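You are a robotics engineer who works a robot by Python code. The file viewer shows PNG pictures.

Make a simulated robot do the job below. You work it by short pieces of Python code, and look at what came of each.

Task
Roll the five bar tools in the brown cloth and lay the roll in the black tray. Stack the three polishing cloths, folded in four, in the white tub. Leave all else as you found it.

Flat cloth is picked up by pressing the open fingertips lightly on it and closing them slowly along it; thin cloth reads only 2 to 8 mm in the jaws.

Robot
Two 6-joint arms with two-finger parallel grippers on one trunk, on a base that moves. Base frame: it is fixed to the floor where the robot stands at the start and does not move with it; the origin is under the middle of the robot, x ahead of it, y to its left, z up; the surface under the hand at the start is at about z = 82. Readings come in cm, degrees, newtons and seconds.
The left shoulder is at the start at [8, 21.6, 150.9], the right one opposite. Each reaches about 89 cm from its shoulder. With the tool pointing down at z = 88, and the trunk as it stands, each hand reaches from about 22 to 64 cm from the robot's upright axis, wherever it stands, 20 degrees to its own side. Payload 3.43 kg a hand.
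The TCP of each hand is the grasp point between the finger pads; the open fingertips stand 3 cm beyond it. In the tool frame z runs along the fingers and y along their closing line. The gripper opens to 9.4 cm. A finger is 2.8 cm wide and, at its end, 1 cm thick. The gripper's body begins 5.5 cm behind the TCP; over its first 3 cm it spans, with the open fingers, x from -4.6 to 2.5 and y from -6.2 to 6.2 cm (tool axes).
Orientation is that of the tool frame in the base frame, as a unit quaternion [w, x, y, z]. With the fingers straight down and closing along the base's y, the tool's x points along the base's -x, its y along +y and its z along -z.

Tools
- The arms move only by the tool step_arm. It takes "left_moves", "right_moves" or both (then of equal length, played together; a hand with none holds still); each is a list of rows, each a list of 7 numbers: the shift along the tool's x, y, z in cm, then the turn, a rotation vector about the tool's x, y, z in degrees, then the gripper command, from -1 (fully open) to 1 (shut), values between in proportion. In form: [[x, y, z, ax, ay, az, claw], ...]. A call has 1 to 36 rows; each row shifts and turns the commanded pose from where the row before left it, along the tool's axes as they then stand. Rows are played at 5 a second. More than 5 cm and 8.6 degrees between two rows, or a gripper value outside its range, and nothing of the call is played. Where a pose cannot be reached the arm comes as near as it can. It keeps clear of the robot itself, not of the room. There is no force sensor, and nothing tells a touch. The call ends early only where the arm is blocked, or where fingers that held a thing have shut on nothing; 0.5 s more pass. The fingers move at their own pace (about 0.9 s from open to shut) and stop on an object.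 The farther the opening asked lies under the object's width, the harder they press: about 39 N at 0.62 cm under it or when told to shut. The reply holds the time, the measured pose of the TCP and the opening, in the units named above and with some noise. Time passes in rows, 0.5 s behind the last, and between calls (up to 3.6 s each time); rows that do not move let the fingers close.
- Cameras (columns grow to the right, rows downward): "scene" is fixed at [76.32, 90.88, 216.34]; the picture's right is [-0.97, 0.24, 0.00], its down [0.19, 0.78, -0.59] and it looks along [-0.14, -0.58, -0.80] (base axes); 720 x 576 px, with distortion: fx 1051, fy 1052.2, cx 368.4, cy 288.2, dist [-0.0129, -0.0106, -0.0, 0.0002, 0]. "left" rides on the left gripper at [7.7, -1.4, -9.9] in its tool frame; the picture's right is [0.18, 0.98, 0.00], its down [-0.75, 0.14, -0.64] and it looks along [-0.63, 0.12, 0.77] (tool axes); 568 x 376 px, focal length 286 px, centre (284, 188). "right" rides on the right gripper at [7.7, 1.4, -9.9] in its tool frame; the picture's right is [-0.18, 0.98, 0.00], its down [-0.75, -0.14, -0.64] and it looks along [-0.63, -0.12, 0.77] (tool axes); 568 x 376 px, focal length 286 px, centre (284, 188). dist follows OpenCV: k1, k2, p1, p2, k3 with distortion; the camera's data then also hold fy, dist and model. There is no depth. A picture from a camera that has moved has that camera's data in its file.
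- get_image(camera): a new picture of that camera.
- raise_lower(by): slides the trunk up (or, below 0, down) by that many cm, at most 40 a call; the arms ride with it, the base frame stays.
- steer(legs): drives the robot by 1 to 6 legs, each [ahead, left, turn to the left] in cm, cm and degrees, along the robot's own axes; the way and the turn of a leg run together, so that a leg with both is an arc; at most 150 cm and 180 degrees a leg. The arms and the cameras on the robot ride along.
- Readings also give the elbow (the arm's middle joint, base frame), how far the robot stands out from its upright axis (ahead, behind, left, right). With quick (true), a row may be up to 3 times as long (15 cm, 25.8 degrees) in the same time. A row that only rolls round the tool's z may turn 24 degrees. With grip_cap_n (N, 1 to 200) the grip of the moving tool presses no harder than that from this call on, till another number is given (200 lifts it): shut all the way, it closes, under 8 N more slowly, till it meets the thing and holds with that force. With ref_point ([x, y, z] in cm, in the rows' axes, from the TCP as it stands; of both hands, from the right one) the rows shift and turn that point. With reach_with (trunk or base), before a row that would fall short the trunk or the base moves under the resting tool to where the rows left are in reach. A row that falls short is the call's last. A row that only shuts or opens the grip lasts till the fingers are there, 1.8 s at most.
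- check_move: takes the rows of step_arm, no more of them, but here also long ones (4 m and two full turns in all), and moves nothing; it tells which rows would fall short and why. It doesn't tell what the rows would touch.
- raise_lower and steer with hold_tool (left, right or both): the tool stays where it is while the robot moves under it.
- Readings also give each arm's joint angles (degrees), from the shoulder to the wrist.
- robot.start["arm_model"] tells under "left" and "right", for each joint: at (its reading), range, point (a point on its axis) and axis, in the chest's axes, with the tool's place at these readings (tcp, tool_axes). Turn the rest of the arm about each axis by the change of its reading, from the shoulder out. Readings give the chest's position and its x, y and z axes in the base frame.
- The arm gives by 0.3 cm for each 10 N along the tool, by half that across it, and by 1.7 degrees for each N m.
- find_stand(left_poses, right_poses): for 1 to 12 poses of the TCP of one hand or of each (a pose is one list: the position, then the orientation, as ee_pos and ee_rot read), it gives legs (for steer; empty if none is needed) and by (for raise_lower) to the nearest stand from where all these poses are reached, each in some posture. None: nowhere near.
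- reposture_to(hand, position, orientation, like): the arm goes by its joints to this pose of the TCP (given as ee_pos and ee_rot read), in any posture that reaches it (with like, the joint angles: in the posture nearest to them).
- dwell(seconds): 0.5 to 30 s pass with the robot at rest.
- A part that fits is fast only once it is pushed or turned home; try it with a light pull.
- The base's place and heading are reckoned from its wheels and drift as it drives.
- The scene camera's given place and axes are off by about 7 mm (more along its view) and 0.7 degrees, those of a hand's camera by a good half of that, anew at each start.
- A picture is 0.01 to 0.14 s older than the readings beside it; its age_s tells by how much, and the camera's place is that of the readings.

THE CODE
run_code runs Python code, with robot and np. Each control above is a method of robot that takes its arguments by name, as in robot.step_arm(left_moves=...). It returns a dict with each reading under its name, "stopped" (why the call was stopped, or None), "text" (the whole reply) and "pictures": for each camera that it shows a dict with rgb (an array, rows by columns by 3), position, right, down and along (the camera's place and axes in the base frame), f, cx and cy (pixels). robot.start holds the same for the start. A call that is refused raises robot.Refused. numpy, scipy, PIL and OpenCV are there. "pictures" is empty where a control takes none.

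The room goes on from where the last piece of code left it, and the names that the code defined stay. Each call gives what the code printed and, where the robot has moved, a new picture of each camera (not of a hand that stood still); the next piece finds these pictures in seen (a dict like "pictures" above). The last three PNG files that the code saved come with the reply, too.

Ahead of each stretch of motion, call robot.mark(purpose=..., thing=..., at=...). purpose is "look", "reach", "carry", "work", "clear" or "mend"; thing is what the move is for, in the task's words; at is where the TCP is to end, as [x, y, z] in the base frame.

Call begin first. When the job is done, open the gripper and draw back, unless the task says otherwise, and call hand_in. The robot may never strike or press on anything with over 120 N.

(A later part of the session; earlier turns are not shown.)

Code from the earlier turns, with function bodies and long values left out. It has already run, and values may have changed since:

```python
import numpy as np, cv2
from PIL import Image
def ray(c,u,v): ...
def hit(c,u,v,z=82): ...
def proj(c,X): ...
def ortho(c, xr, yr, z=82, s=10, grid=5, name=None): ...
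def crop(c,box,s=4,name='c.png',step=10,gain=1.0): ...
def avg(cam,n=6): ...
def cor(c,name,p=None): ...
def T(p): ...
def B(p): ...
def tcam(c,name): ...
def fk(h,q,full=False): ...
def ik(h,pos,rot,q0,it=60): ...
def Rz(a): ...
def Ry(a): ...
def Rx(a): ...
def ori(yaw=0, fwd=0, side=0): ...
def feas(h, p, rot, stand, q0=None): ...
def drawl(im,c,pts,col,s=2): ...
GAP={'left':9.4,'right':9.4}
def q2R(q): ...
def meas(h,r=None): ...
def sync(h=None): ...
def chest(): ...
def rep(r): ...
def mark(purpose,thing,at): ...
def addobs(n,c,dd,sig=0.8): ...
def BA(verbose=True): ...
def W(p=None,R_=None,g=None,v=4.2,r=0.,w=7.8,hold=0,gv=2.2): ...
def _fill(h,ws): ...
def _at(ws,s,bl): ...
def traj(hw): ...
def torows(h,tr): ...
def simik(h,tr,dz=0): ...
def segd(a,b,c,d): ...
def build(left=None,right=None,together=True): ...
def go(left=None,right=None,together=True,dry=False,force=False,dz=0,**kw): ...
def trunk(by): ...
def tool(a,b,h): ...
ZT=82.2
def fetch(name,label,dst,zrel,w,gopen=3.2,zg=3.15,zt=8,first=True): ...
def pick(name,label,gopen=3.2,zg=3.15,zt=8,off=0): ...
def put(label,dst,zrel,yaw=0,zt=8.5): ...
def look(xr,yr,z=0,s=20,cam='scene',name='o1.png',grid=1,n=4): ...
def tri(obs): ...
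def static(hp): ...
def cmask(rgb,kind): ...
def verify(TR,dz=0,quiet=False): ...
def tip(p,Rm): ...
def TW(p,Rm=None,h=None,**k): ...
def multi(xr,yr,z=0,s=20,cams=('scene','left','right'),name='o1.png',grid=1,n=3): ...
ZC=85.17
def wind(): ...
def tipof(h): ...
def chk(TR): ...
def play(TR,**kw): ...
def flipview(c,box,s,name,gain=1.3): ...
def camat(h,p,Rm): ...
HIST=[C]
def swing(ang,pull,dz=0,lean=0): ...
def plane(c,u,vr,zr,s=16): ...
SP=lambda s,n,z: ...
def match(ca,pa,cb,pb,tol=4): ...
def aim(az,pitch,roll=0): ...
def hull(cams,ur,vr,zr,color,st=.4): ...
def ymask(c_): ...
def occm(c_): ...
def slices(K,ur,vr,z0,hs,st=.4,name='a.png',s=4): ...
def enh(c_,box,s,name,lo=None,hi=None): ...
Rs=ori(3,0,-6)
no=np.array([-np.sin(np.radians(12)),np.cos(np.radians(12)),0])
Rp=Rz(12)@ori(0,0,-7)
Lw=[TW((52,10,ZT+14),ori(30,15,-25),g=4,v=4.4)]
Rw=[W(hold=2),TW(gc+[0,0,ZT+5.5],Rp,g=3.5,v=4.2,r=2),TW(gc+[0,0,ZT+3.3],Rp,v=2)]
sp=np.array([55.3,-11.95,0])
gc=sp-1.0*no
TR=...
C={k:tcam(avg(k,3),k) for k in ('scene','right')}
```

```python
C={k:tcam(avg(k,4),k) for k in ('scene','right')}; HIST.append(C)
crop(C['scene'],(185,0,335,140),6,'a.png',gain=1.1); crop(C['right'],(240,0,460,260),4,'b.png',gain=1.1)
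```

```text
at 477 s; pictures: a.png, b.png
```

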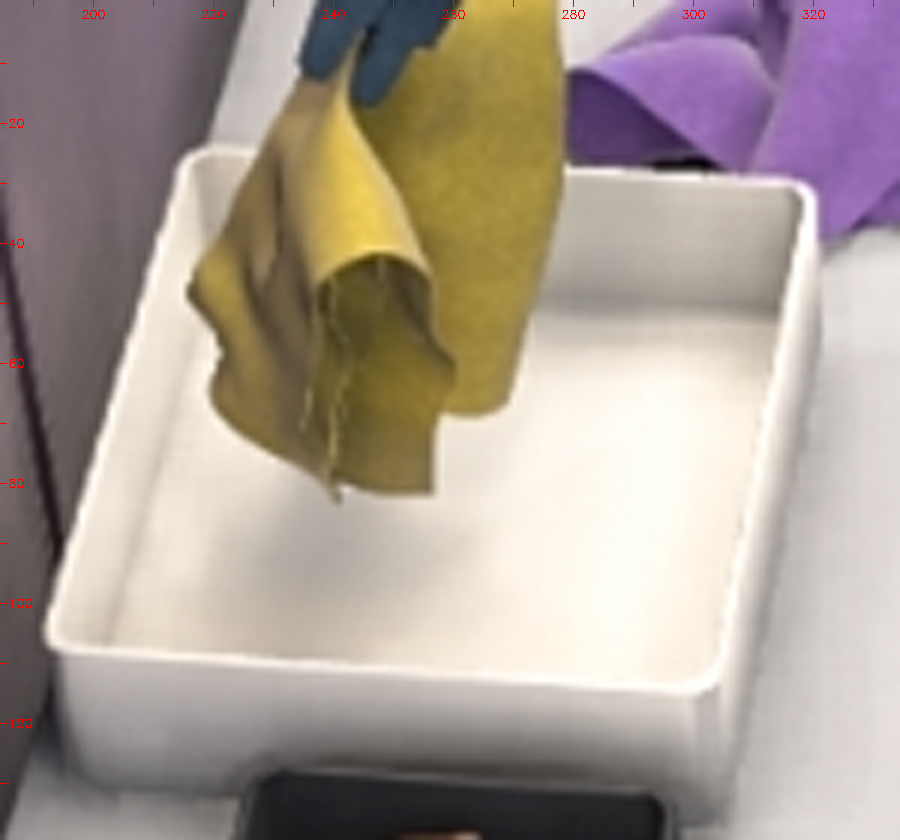

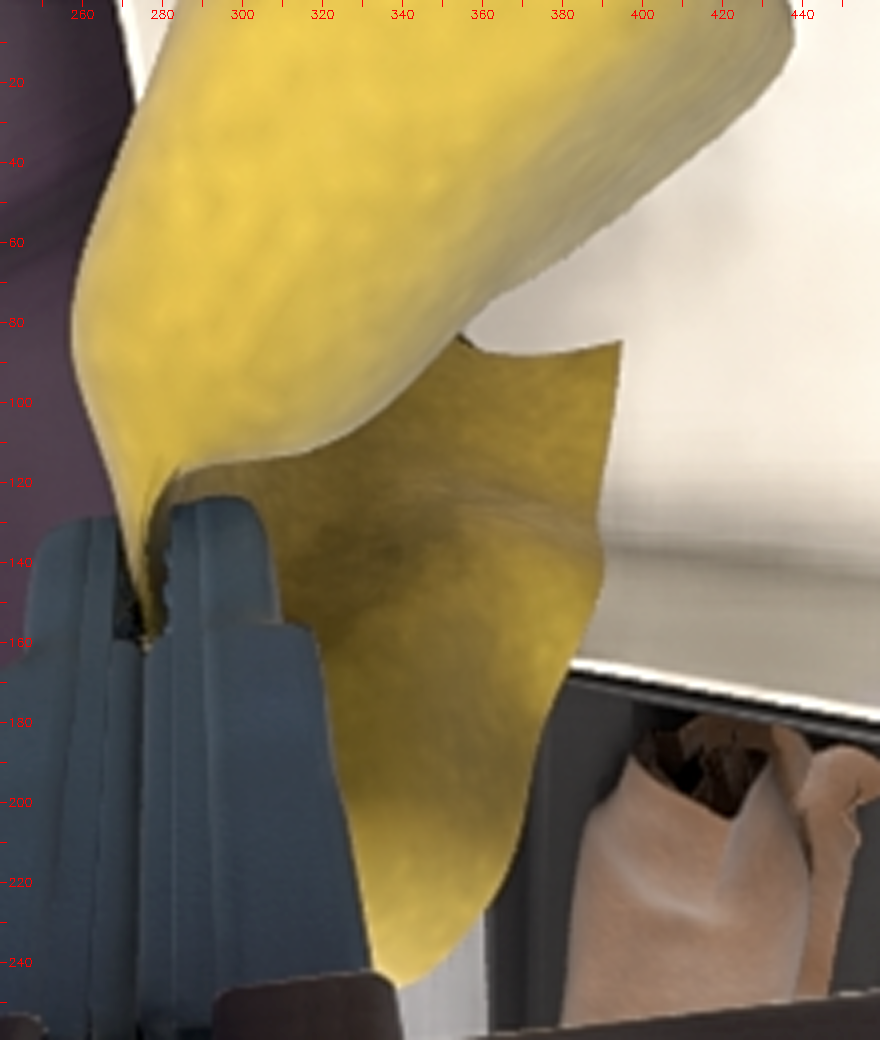

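```python
match(C['scene'],dict(a=(256.5,82),b=(241,83),c=(265,68),d=(216,48),e=(248,42)),C['right'],dict(p=(395,85),q=(355,83),r=(438,8),s=(340,246)),6)
c0,M0=chest()
for cz in(141.3,136,132):
  for u,h,f in[(82,1.5,20),(82,1.5,10),(81,1.5,15),(84,12,10),(84,12,20),(72,1.5,0),(72,1.5,10)]:
    Rm=ori(90,f); q,ep,er,pts=feas('right',tip((u,-33.8,ZT+h),Rm),Rm,(c0[0],c0[1],0,cz)); print(cz,u,h,f,round(ep,2),int(q[3]),int(q[5]),end=' | ')
  print()
```

```text
a p [ 77.2 -31.    5.9] res 0.9
b q [ 80.4 -31.    5.6] res 2.8
e s [ 76.5 -26.1  19.1] res 0.1
141.3 82 1.5 20 0.01 40 -59 | 141.3 82 1.5 10 0.78 10 -55 | 141.3 81 1.5 15 0.02 36 -63 | 141.3 84 12 10 0.01 39 -80 | 141.3 84 12 20 0.0 57 -77 | 141.3 72 1.5 0 0.0 53 -86 | 141.3 72 1.5 10 0.0 66 -81 | 
136 82 1.5 20 0.0 55 -71 | 136 82 1.5 10 0.01 37 -74 | 136 81 1.5 15 0.0 52 -75 | 136 84 12 10 0.0 50 -90 | 136 84 12 20 0.0 65 -86 | 136 72 1.5 0 0.0 64 -96 | 136 72 1.5 10 0.0 76 -90 | 
132 82 1.5 20 0.0 62 -78 | 132 82 1.5 10 0.0 48 -83 | 132 81 1.5 15 0.0 60 -83 | 132 84 12 10 0.0 55 -96 | 132 84 12 20 0.0 69 -92 | 132 72 1.5 0 0.0 71 -103 | 132 72 1.5 10 0.0 82 -97 |
at 477 s; pictures: none, as the robot has not moved
```

```python
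vt=-33.8
Rw=[TW((68.3,vt,ZT+18.3),ori(90,18),r=1.5,v=3),TW((68.8,vt,ZT+14.3),ori(90,14),r=1.5,v=2),TW((74.5,vt,ZT+10.5),ori(90,12),r=3,v=2.2),TW((79.5,vt,ZT+5.5),ori(90,15),r=2,v=2.2),TW((81.6,vt,ZT+2.2),ori(90,17),v=1.6)]
mark('carry','yellow polishing cloth',(80.7,vt,ZT+5))
TR=go(right=Rw,dry=True); play(TR)
C={k:tcam(avg(k,3),k) for k in ('scene','right')}; HIST.append(C)
crop(C['scene'],(185,0,335,140),6,'a.png',gain=.7)
```

```text
right rows 15 ik miss 0.00cm 0.0deg @13 max dq 7 j6 min -105 j4 min 39 elbow zmin 108 body low 8.5 qend [9, 41, 0, 39, 3, -63, -100]
arm-arm clearance 31.9 @7
t=480.3 stopped=None chest=141.3
 left [51.27 11.24 98.67] z[ 0.26 -0.41 -0.88] gap 4.03 err [ 0.04  0.01 -0.16] 0.2deg q[2, -10, 0, 128, 25, -102, 40]
 right [ 80.77 -33.71  87.24] z[ 0.29  0.   -0.96] gap 0.44 err [ 0.05  0.09 -0.03] 0.2deg q[9, 41, 0, 39, 3, -63, -100]
at 480 s; pictures: scene, right, a.png
```

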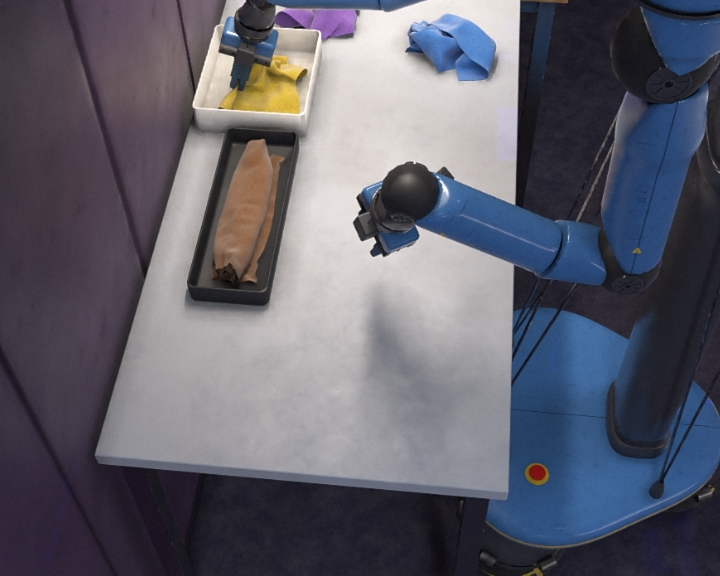

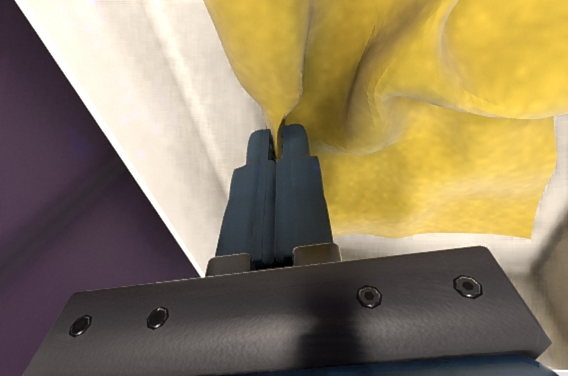

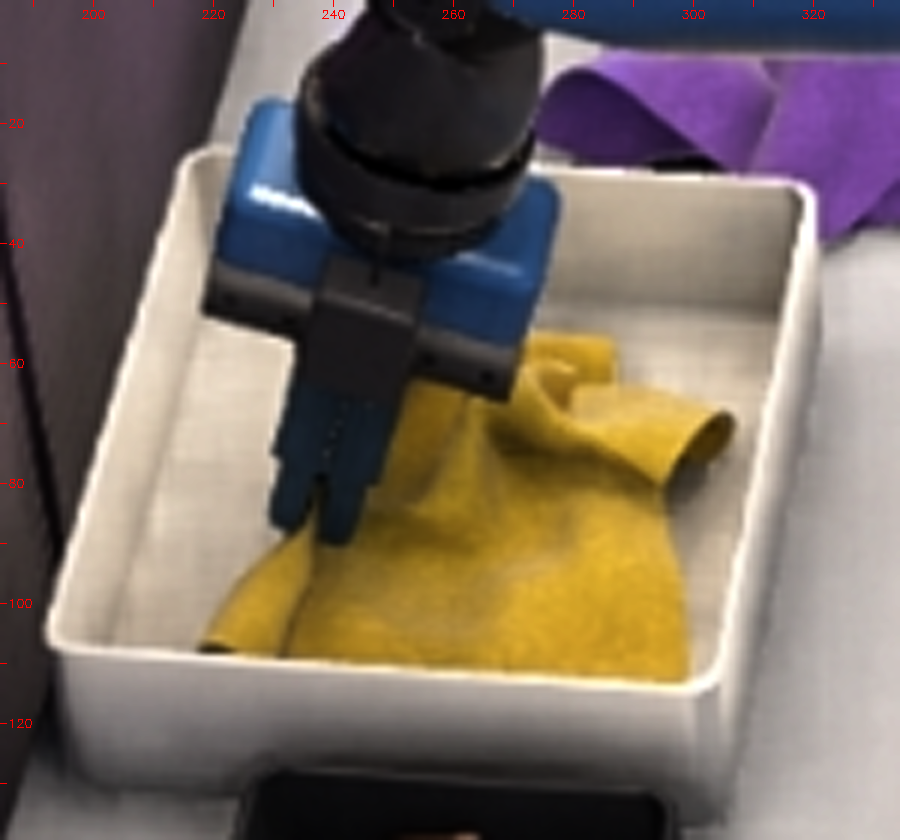

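```python
C={k:tcam(avg(k,8),k) for k in ('scene','right')}; HIST.append(C)
crop(C['right'],(190,0,568,260),3,'b.png',gain=.7)
a=[ortho(C[k],(66,88),(-47,-21),z=ZT+1.5,s=24,grid=2) for k in C]; Image.fromarray(np.concatenate(a,1)).save('o1.png')
```

```text
at 480 s; pictures: b.png, o1.png
```

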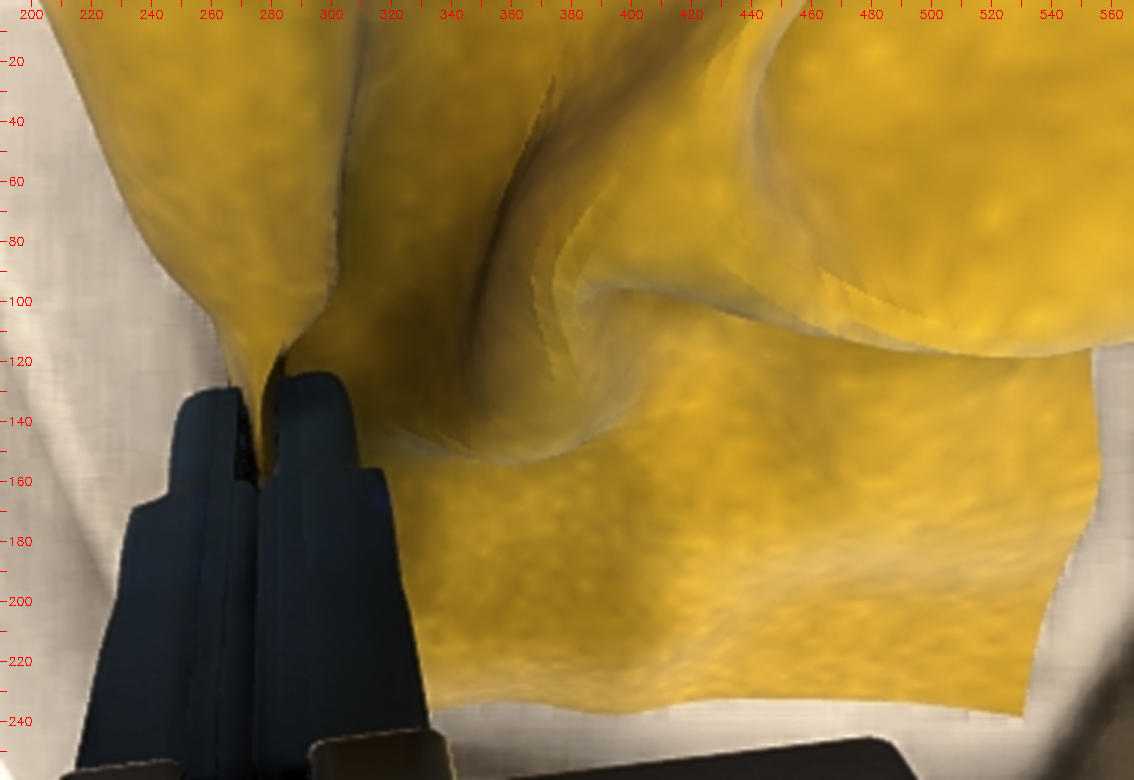

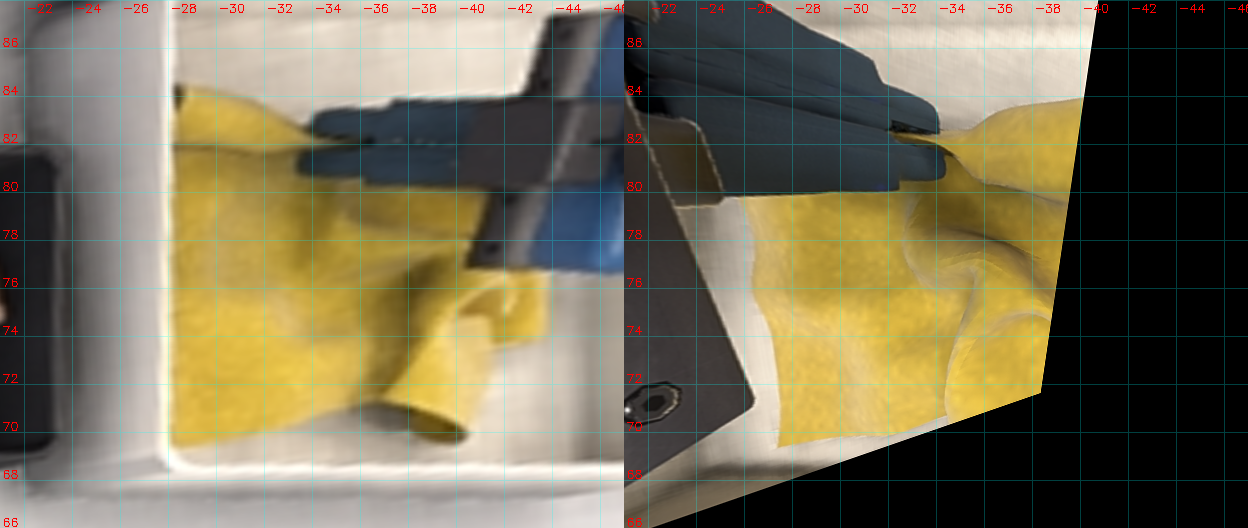

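```python
Rw=[TW((76,vt,ZT+12),ori(90,15),r=4,v=3),TW((68,vt,ZT+22),ori(90,24),r=3,v=3.4),TW((60.5,vt,ZT+20),ori(90,22),r=3,v=3),TW((61.5,vt,ZT+14),ori(90,14),r=3,v=2.6),TW((68.5,vt,ZT+10),ori(90,6),r=3,v=2.4),TW((74.5,vt,ZT+8.3),ori(90,6),v=2)]
mark('mend','yellow polishing cloth',(80.7,vt,ZT+5))
TR=go(right=Rw,dry=True); play(TR)
C={k:tcam(avg(k,3),k) for k in ('scene','right')}; HIST.append(C)
crop(C['scene'],(200,0,350,140),6,'a.png',gain=.7)
```

```text
right rows 20 ik miss 0.01cm 0.0deg @1 max dq 11 j6 min -109 j4 min 47 elbow zmin 106 body low 9.9 qend [9, 32, 0, 67, 1, -93, -100]
arm-arm clearance 31.8 @16
t=484.8 stopped=None chest=141.3
 left [51.29 11.24 98.66] z[ 0.26 -0.41 -0.88] gap 4.03 err [ 0.07  0.01 -0.17] 0.2deg q[2, -10, 0, 128, 25, -102, 40]
 right [ 74.23 -33.76  93.43] z[ 0.11 -0.   -0.99] gap 0.44 err [ 0.04  0.04 -0.05] 0.2deg q[9, 32, 0, 67, 1, -93, -100]
at 485 s; pictures: scene, right, a.png
```

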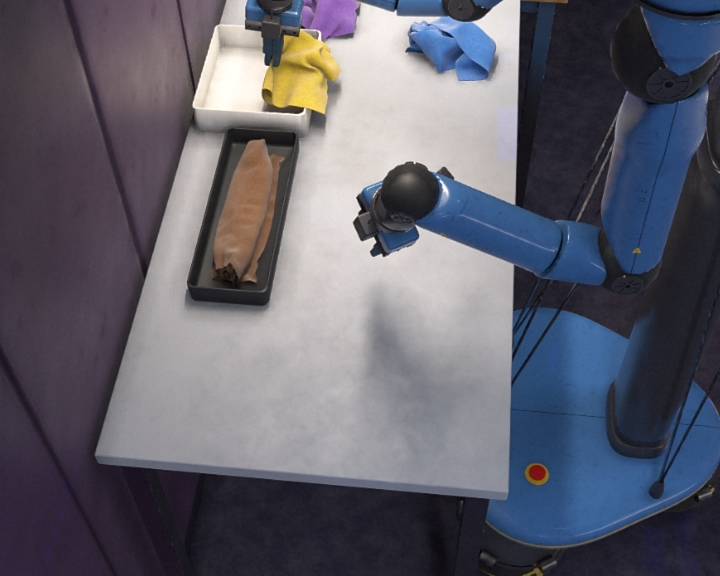

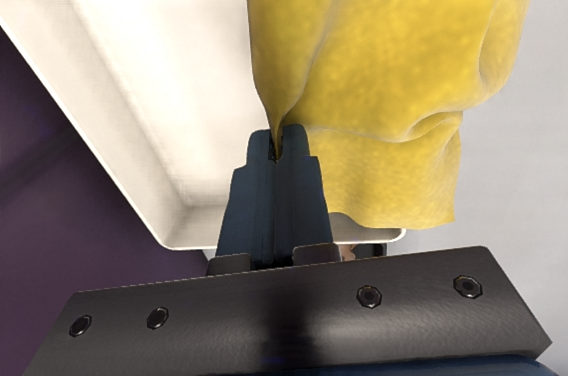

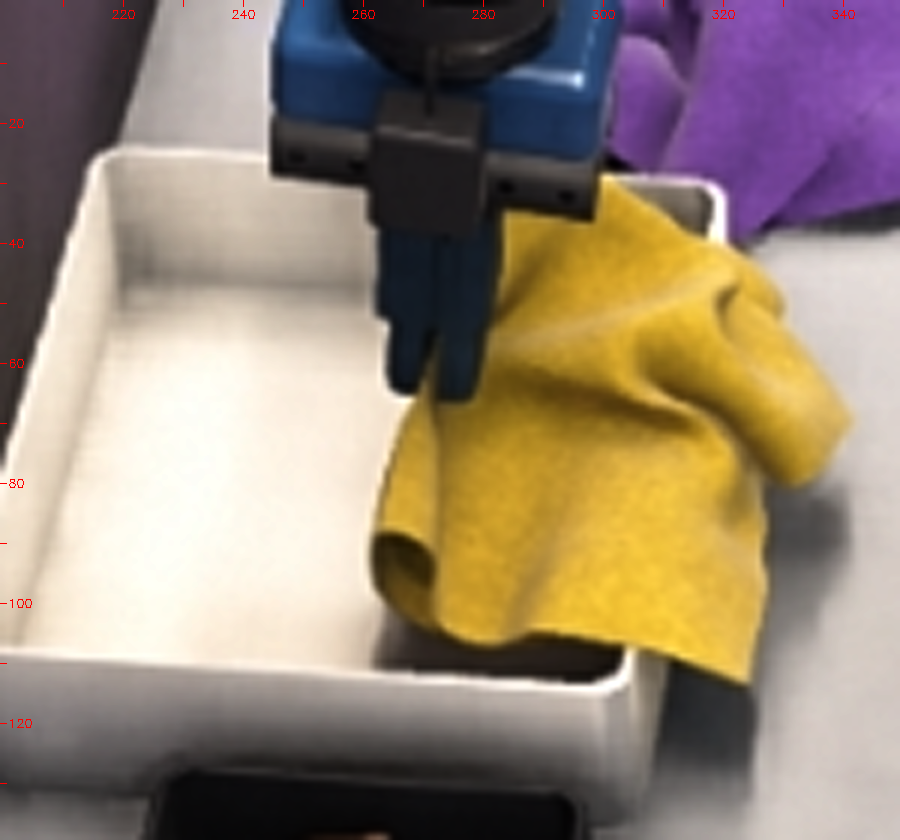

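```python
Rw=[TW((80,vt,ZT+6),ori(90,13),r=2,v=2),TW((82.2,vt,ZT+2.1),ori(90,17),v=1.6),W(g=2.8,gv=9,hold=1),TW((81,vt,ZT+9),ori(90,20),r=3,v=2.6),TW((78,-41,ZT+13),ori(90,20),g=3,v=3)]
TR=go(right=Rw,dry=True); play(TR)
C={k:tcam(avg(k,5),k) for k in ('scene','right')}; HIST.append(C)
crop(C['scene'],(185,0,335,140),6,'a.png',gain=.7)
```

```text
right rows 16 ik miss 0.02cm 0.0deg @0 max dq 10 j6 min -90 j4 min 35 elbow zmin 113 body low 8.4 qend [17, 32, 0, 73, 6, -86, -107]
arm-arm clearance 32.1 @15
t=489.5 stopped=None chest=141.3
 left [51.26 11.24 98.67] z[ 0.26 -0.41 -0.88] gap 4.03 err [ 0.03  0.01 -0.16] 0.2deg q[2, -10, 0, 128, 25, -102, 40]
 right [ 76.96 -40.9   98.  ] z[ 0.34  0.   -0.94] gap 2.83 err [-0.01  0.1  -0.02] 0.1deg q[17, 32, 0, 73, 6, -86, -107]
at 489 s; pictures: scene, right, a.png
```

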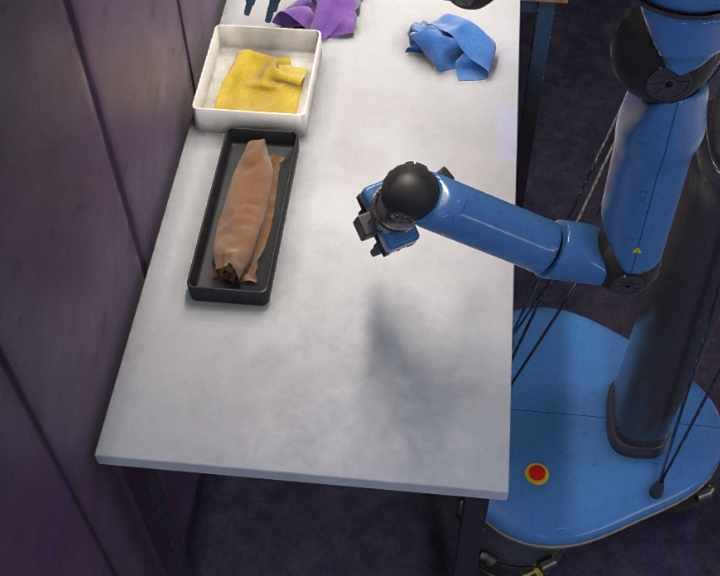

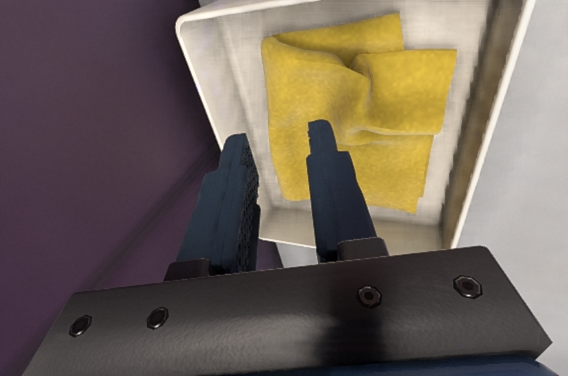

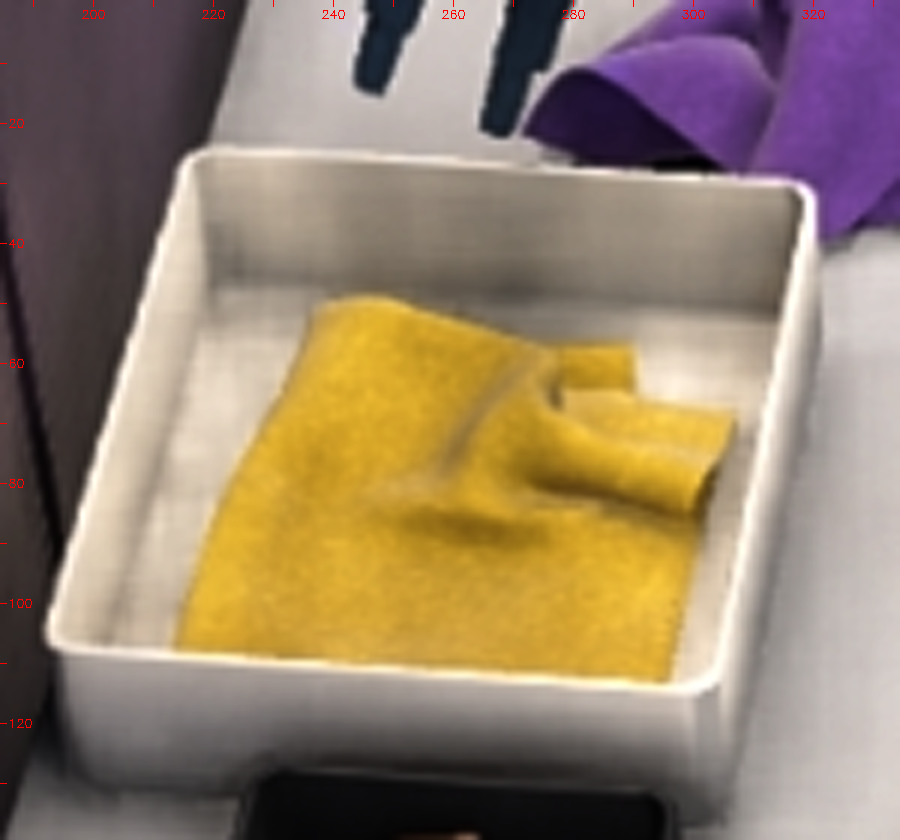

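```python
crop(C['right'],(245,0,480,235),5,'b.png',gain=.8)
a=[ortho(C[k],(66,88),(-47,-21),z=ZT+1.3,s=24,grid=2) for k in C]; Image.fromarray(np.concatenate(a,1)).save('o1.png')
match(C['scene'],dict(a=(290,57),b=(307,68),c=(301,85),d=(277,67)),C['right'],dict(p=(399,13),q=(457,49),r=(442,130),s=(360,72)),5)
```

```text
a p [ 73.3 -43.7   1.3] res 0.3
b q [ 69.6 -41.    1.1] res 1.8
c r [ 69.7 -35.3   2. ] res 3.0
d s [ 75.5 -40.2   1.7] res 3.5
at 489 s; pictures: b.png, o1.png
```

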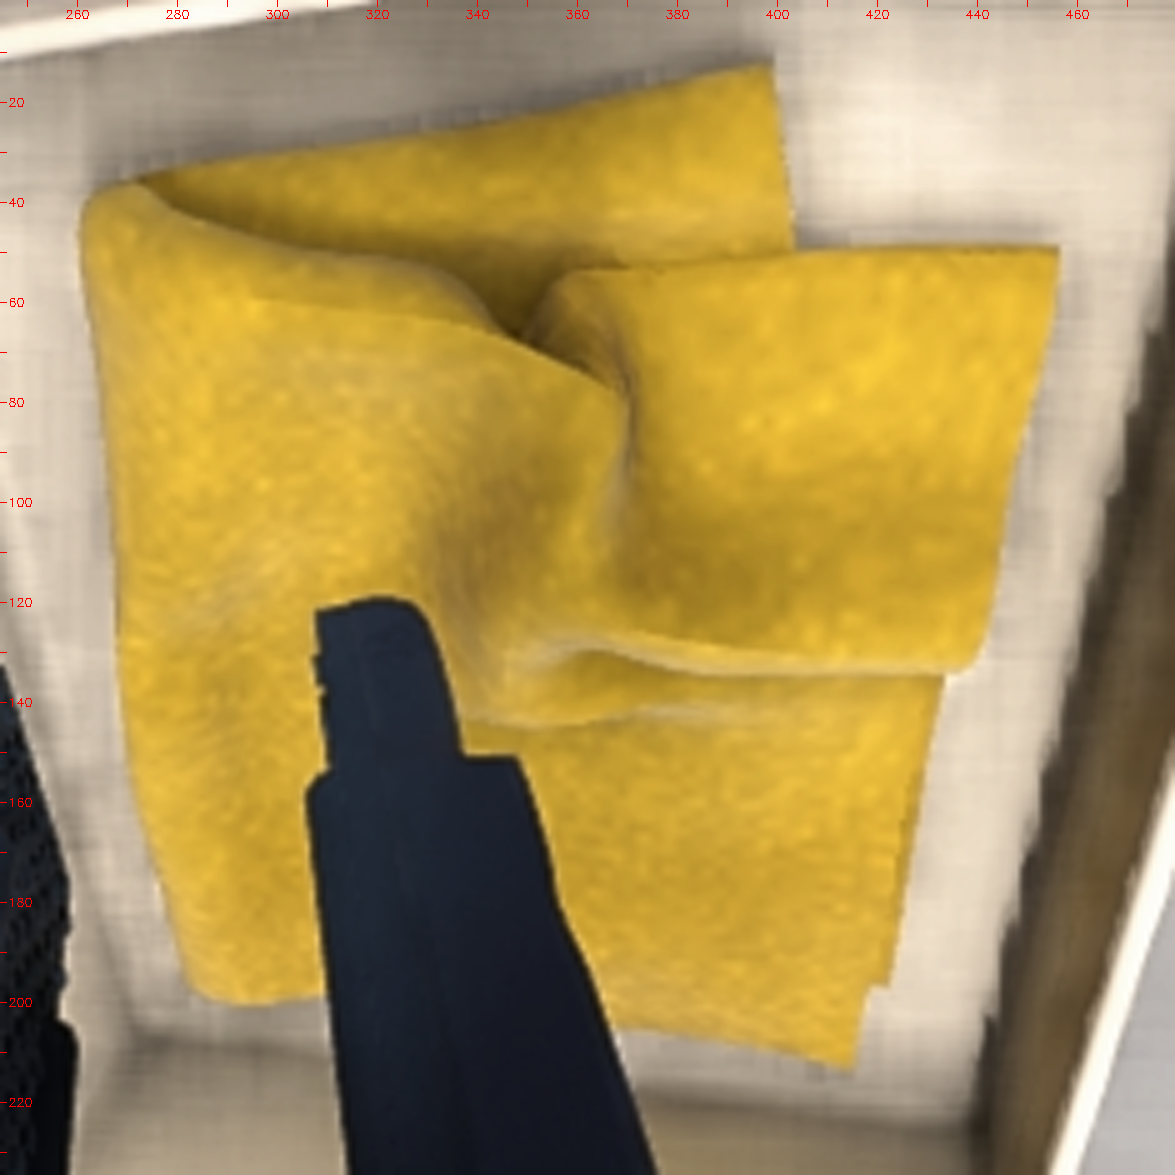

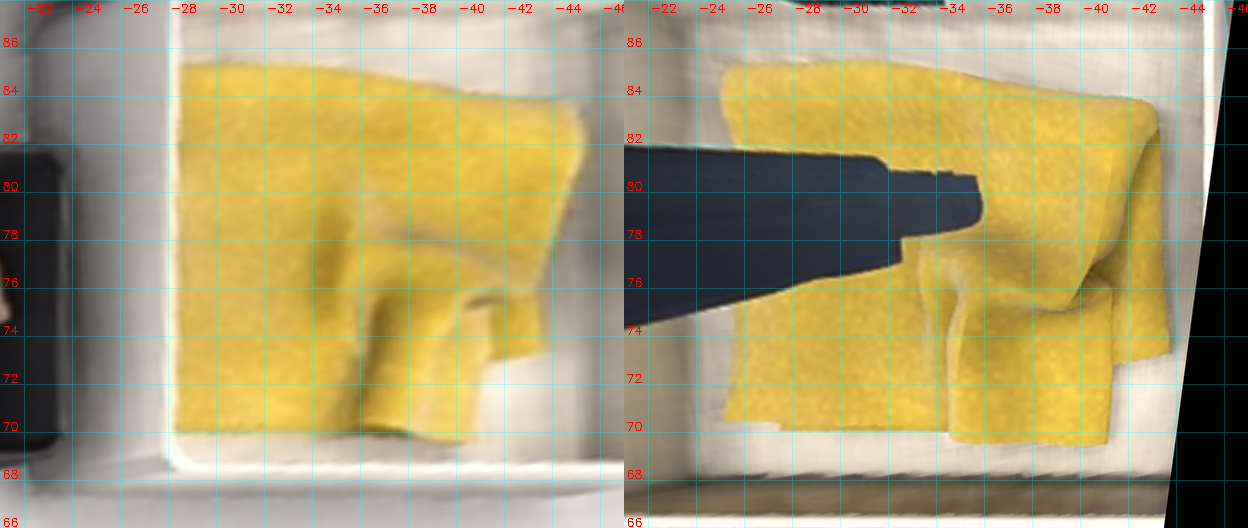

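```python
mark('mend','yellow polishing cloth',(71.3,-40.1,ZC+.8))
Rp=ori(0,2,1)
go(right=[TW((71.3,-40.1,ZT+9.5),Rp,g=3.0,w=8.3,r=1.5),TW((71.3,-40.1,ZT+3.2),Rp,v=2.4)])
C={k:tcam(avg(k,4),k) for k in ('scene','right')}; HIST.append(C)
ortho(C['right'],(66,88),(-47,-21),z=ZT+1.2,s=30,grid=1,name='o1.png')
```

```text
t=492.9 stopped=None chest=141.3
 left [51.27 11.23 98.67] z[ 0.26 -0.41 -0.88] gap 4.03 err [ 0.05  0.   -0.16] 0.2deg q[2, -10, 0, 128, 25, -102, 40]
 right [ 71.24 -40.12  88.33] z[ 0.03  0.02 -1.  ] gap 2.83 err [ 0.04  0.03 -0.07] 0.2deg q[17, 33, 0, 57, 2, -88, -17]
at 493 s; pictures: scene, right, o1.png
```

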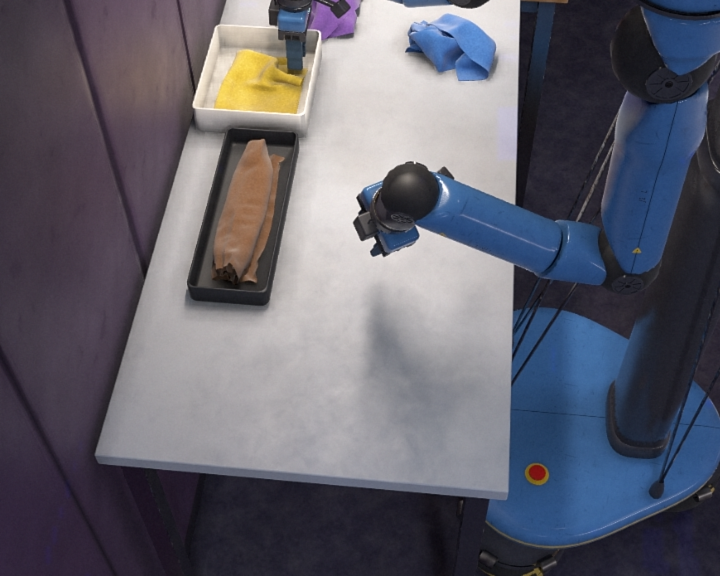

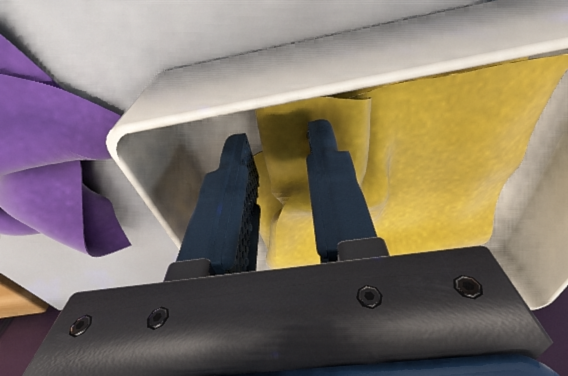

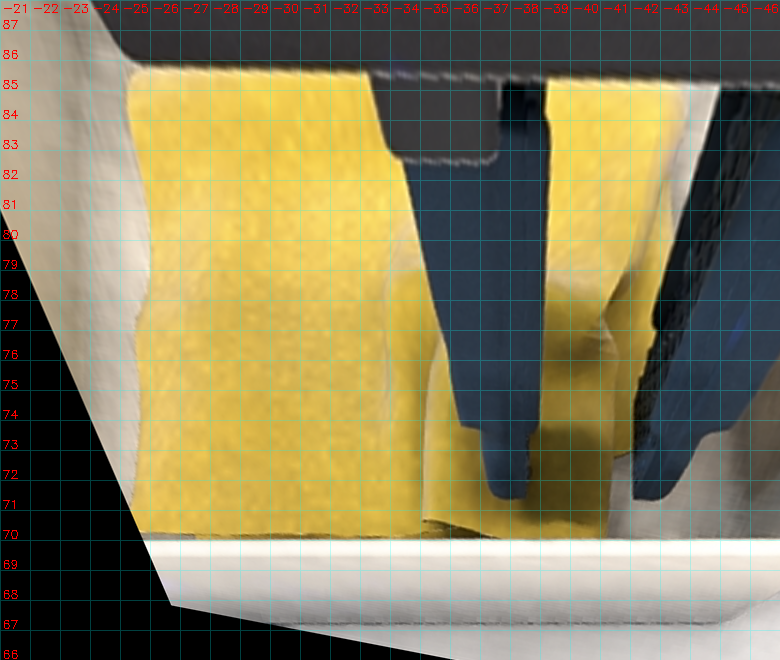

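```python
import inspect
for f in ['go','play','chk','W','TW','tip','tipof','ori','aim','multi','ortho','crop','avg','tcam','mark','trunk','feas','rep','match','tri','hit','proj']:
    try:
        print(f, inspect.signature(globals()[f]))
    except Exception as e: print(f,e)
rep()
print(tipof('left'),tipof('right'),GAP,chest())
```

```text
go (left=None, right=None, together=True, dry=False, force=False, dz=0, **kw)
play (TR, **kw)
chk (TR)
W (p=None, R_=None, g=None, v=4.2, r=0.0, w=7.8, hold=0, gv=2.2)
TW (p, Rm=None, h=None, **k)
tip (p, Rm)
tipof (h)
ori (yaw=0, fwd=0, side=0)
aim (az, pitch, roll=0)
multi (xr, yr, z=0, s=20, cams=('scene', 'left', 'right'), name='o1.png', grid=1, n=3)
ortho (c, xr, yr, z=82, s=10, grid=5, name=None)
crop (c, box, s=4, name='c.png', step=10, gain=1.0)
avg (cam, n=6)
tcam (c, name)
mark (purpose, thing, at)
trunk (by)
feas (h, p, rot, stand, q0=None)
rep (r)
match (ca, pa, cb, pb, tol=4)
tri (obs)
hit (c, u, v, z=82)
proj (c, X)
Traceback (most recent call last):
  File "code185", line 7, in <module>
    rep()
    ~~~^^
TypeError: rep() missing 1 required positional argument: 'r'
at 493 s; pictures: none, as the robot has not moved
```

```python
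print(tipof('left'),tipof('right'),GAP,chest())
from PIL import Image
cs=tcam(avg('scene',4),'scene'); cr=tcam(avg('right',4),'right')
Image.fromarray(np.clip(cs['rgb'],0,255).astype(np.uint8)).resize((1440,1152),Image.LANCZOS).save('s.png')
Image.fromarray(np.clip(cr['rgb'],0,255).astype(np.uint8)).resize((1136,752),Image.LANCZOS).save('r.png')
```

```text
[52.  10.  96.2] [ 71.3 -40.1  85.4] {'left': np.float64(4.0), 'right': np.float64(3.0)} (array([ 10.63,  -3.01, 141.34]), array([[ 1.  ,  0.01,  0.  ],
       [-0.01,  1.  , -0.  ],
       [-0.  ,  0.  ,  1.  ]]))
at 493 s; pictures: s.png, r.png
```

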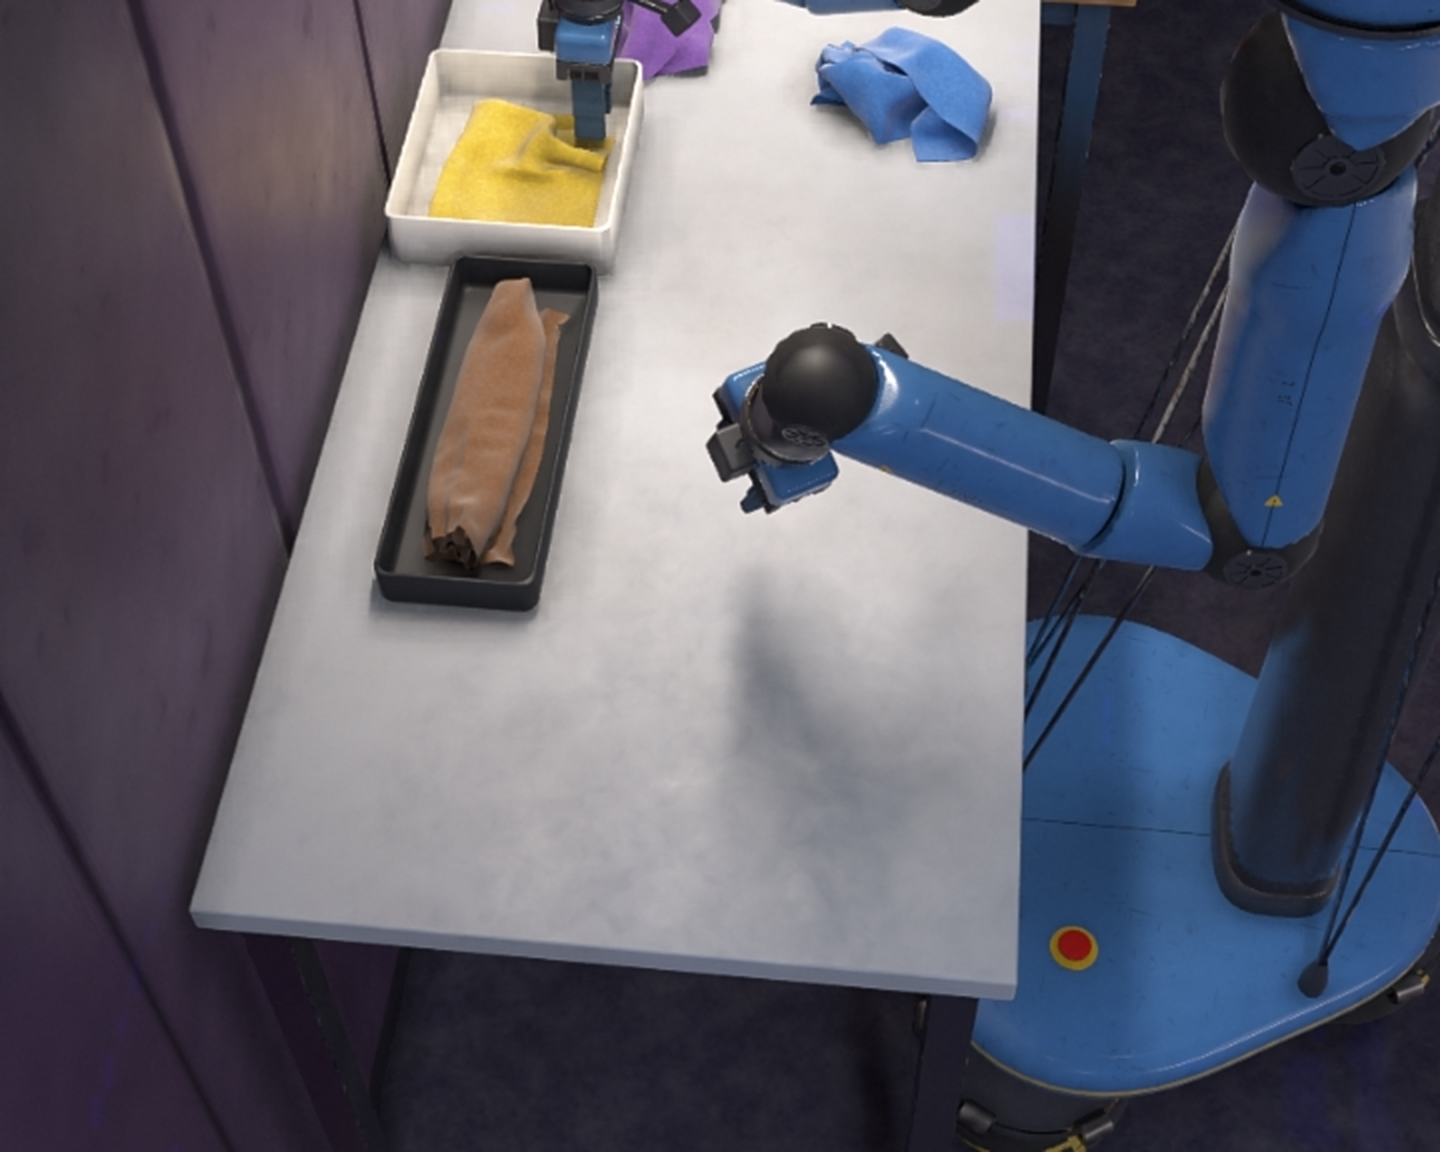

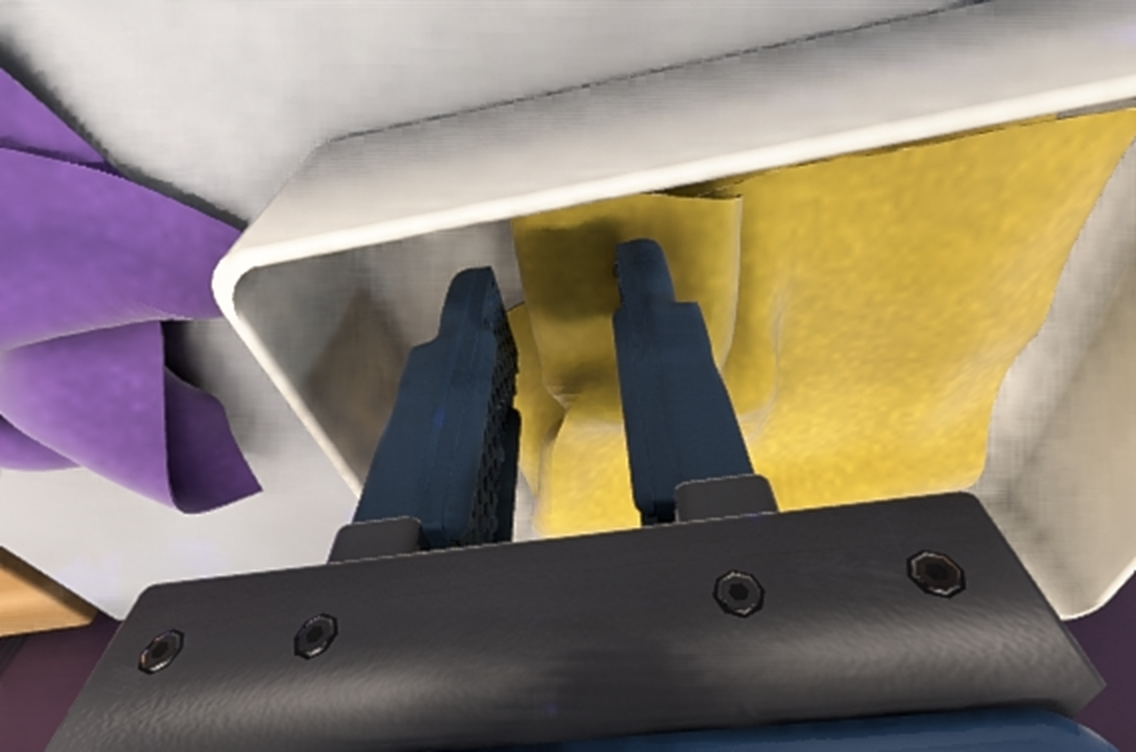

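```python
crop(cs,(190,10,340,150),s=7,name='c.png')
```

```text
at 493 s; pictures: c.png
```

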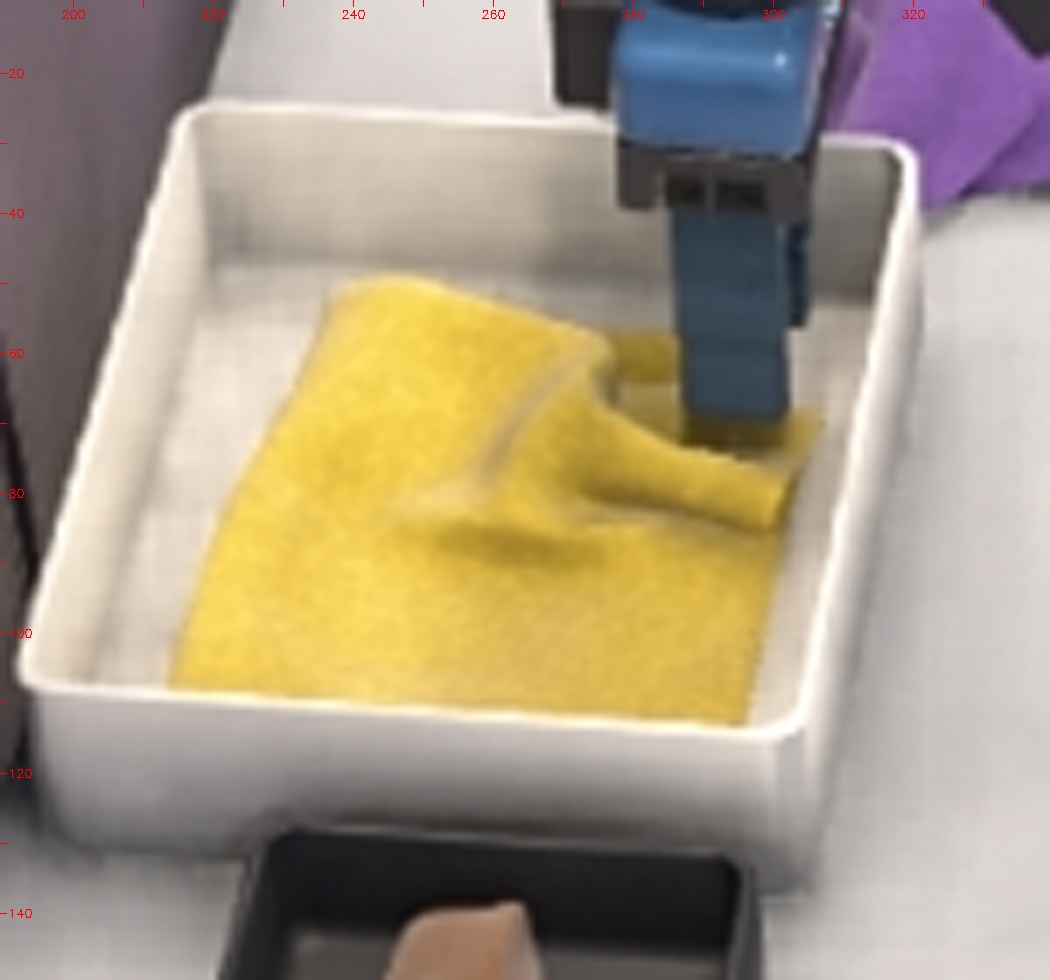

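```python
Rp=ori(0,2,1)
mark('mend','yellow polishing cloth',tip((71.3,-39.3,ZT+.75),Rp))
go(right=[TW((71.3,-40.4,ZT+.72),Rp,g=3.0,v=1.5,hold=1),TW((71.3,-39.3,ZT+.72),Rp,g=0,gv=.7,hold=2)])
cr=tcam(avg('right',3),'right'); crop(cr,(180,60,420,280),s=4,name='c.png')
```

```text
t=495.3 stopped=None chest=141.3
 left [51.25 11.23 98.68] z[ 0.26 -0.41 -0.88] gap 4.03 err [ 0.02  0.01 -0.15] 0.2deg q[2, -10, 0, 128, 25, -102, 40]
 right [ 71.24 -39.27  85.96] z[ 0.03  0.02 -1.  ] gap 0.26 err [0.04 0.08 0.04] 0.1deg q[16, 33, 0, 52, 2, -83, -16]
at 495 s; pictures: scene, right, c.png
```

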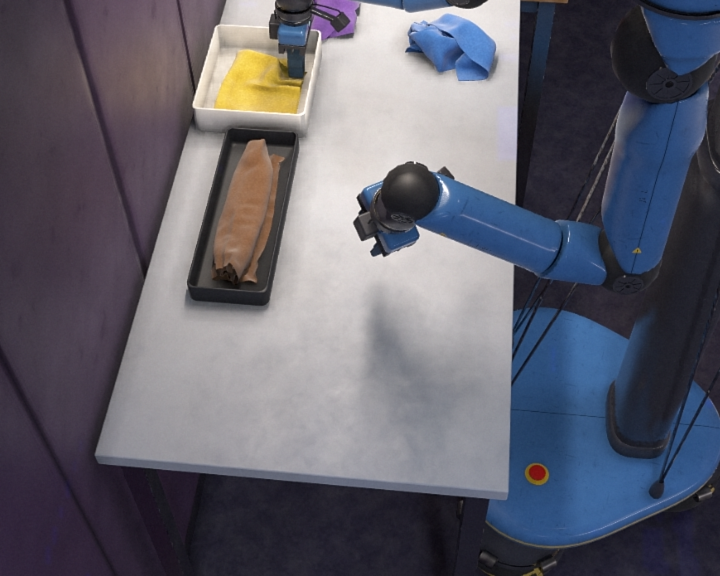

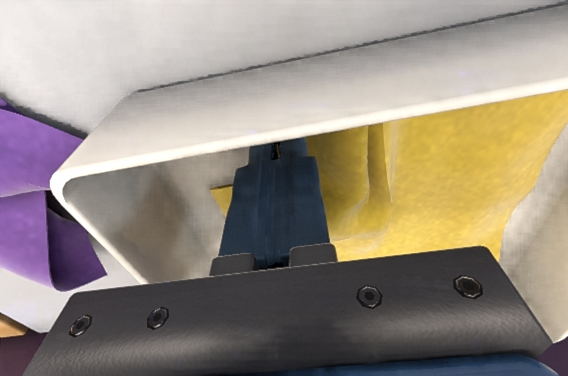

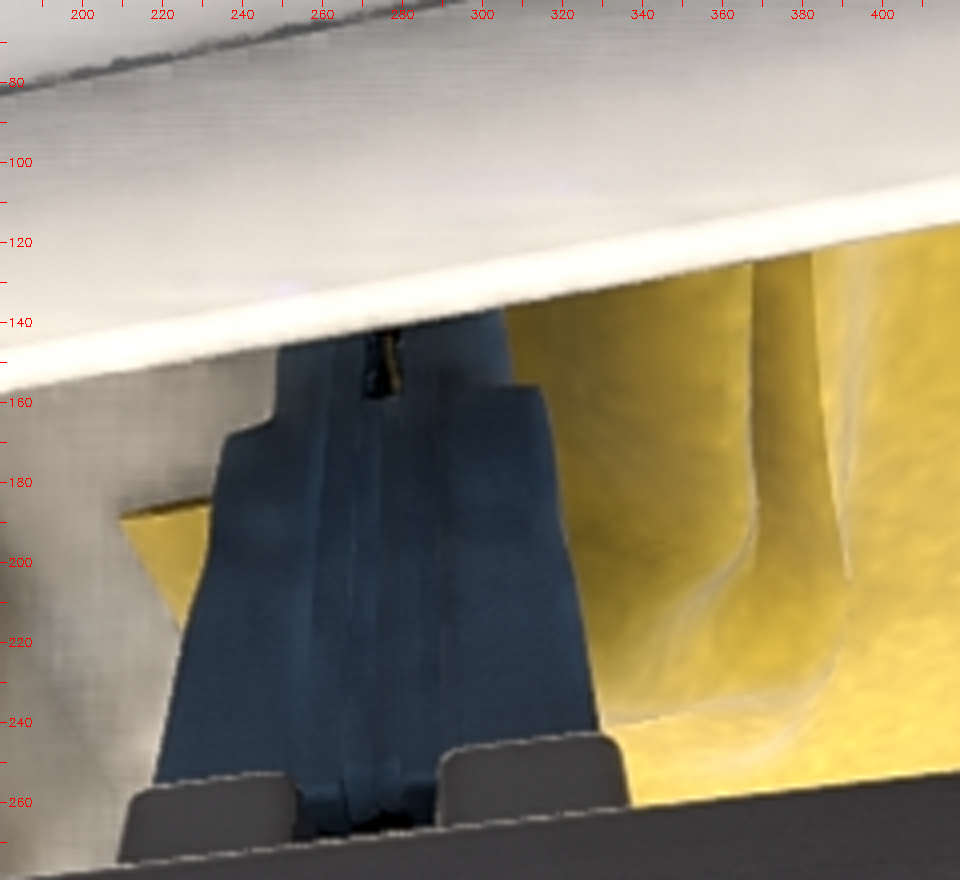

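```python
Rq=ori(0,2,-5)
mark('mend','yellow polishing cloth',tip((71,-41.3,ZT+6.5),Rq))
go(right=[TW((71.2,-40,ZT+3),ori(0,2,-1),v=1.5,r=1.5),TW((71,-41.3,ZT+6.5),Rq,v=1.5)])
cs=tcam(avg('scene',4),'scene'); crop(cs,(190,10,340,150),s=7,name='c.png')
```

```text
t=496.7 stopped=None chest=141.3
 left [51.25 11.23 98.68] z[ 0.26 -0.41 -0.88] gap 4.03 err [ 0.02  0.01 -0.15] 0.2deg q[2, -10, 0, 128, 25, -102, 40]
 right [ 70.88 -41.01  91.71] z[ 0.03 -0.08 -1.  ] gap 0.26 err [-0.02  0.03  0.02] 0.4deg q[16, 31, 0, 66, -4, -94, -16]
at 497 s; pictures: scene, right, c.png
```

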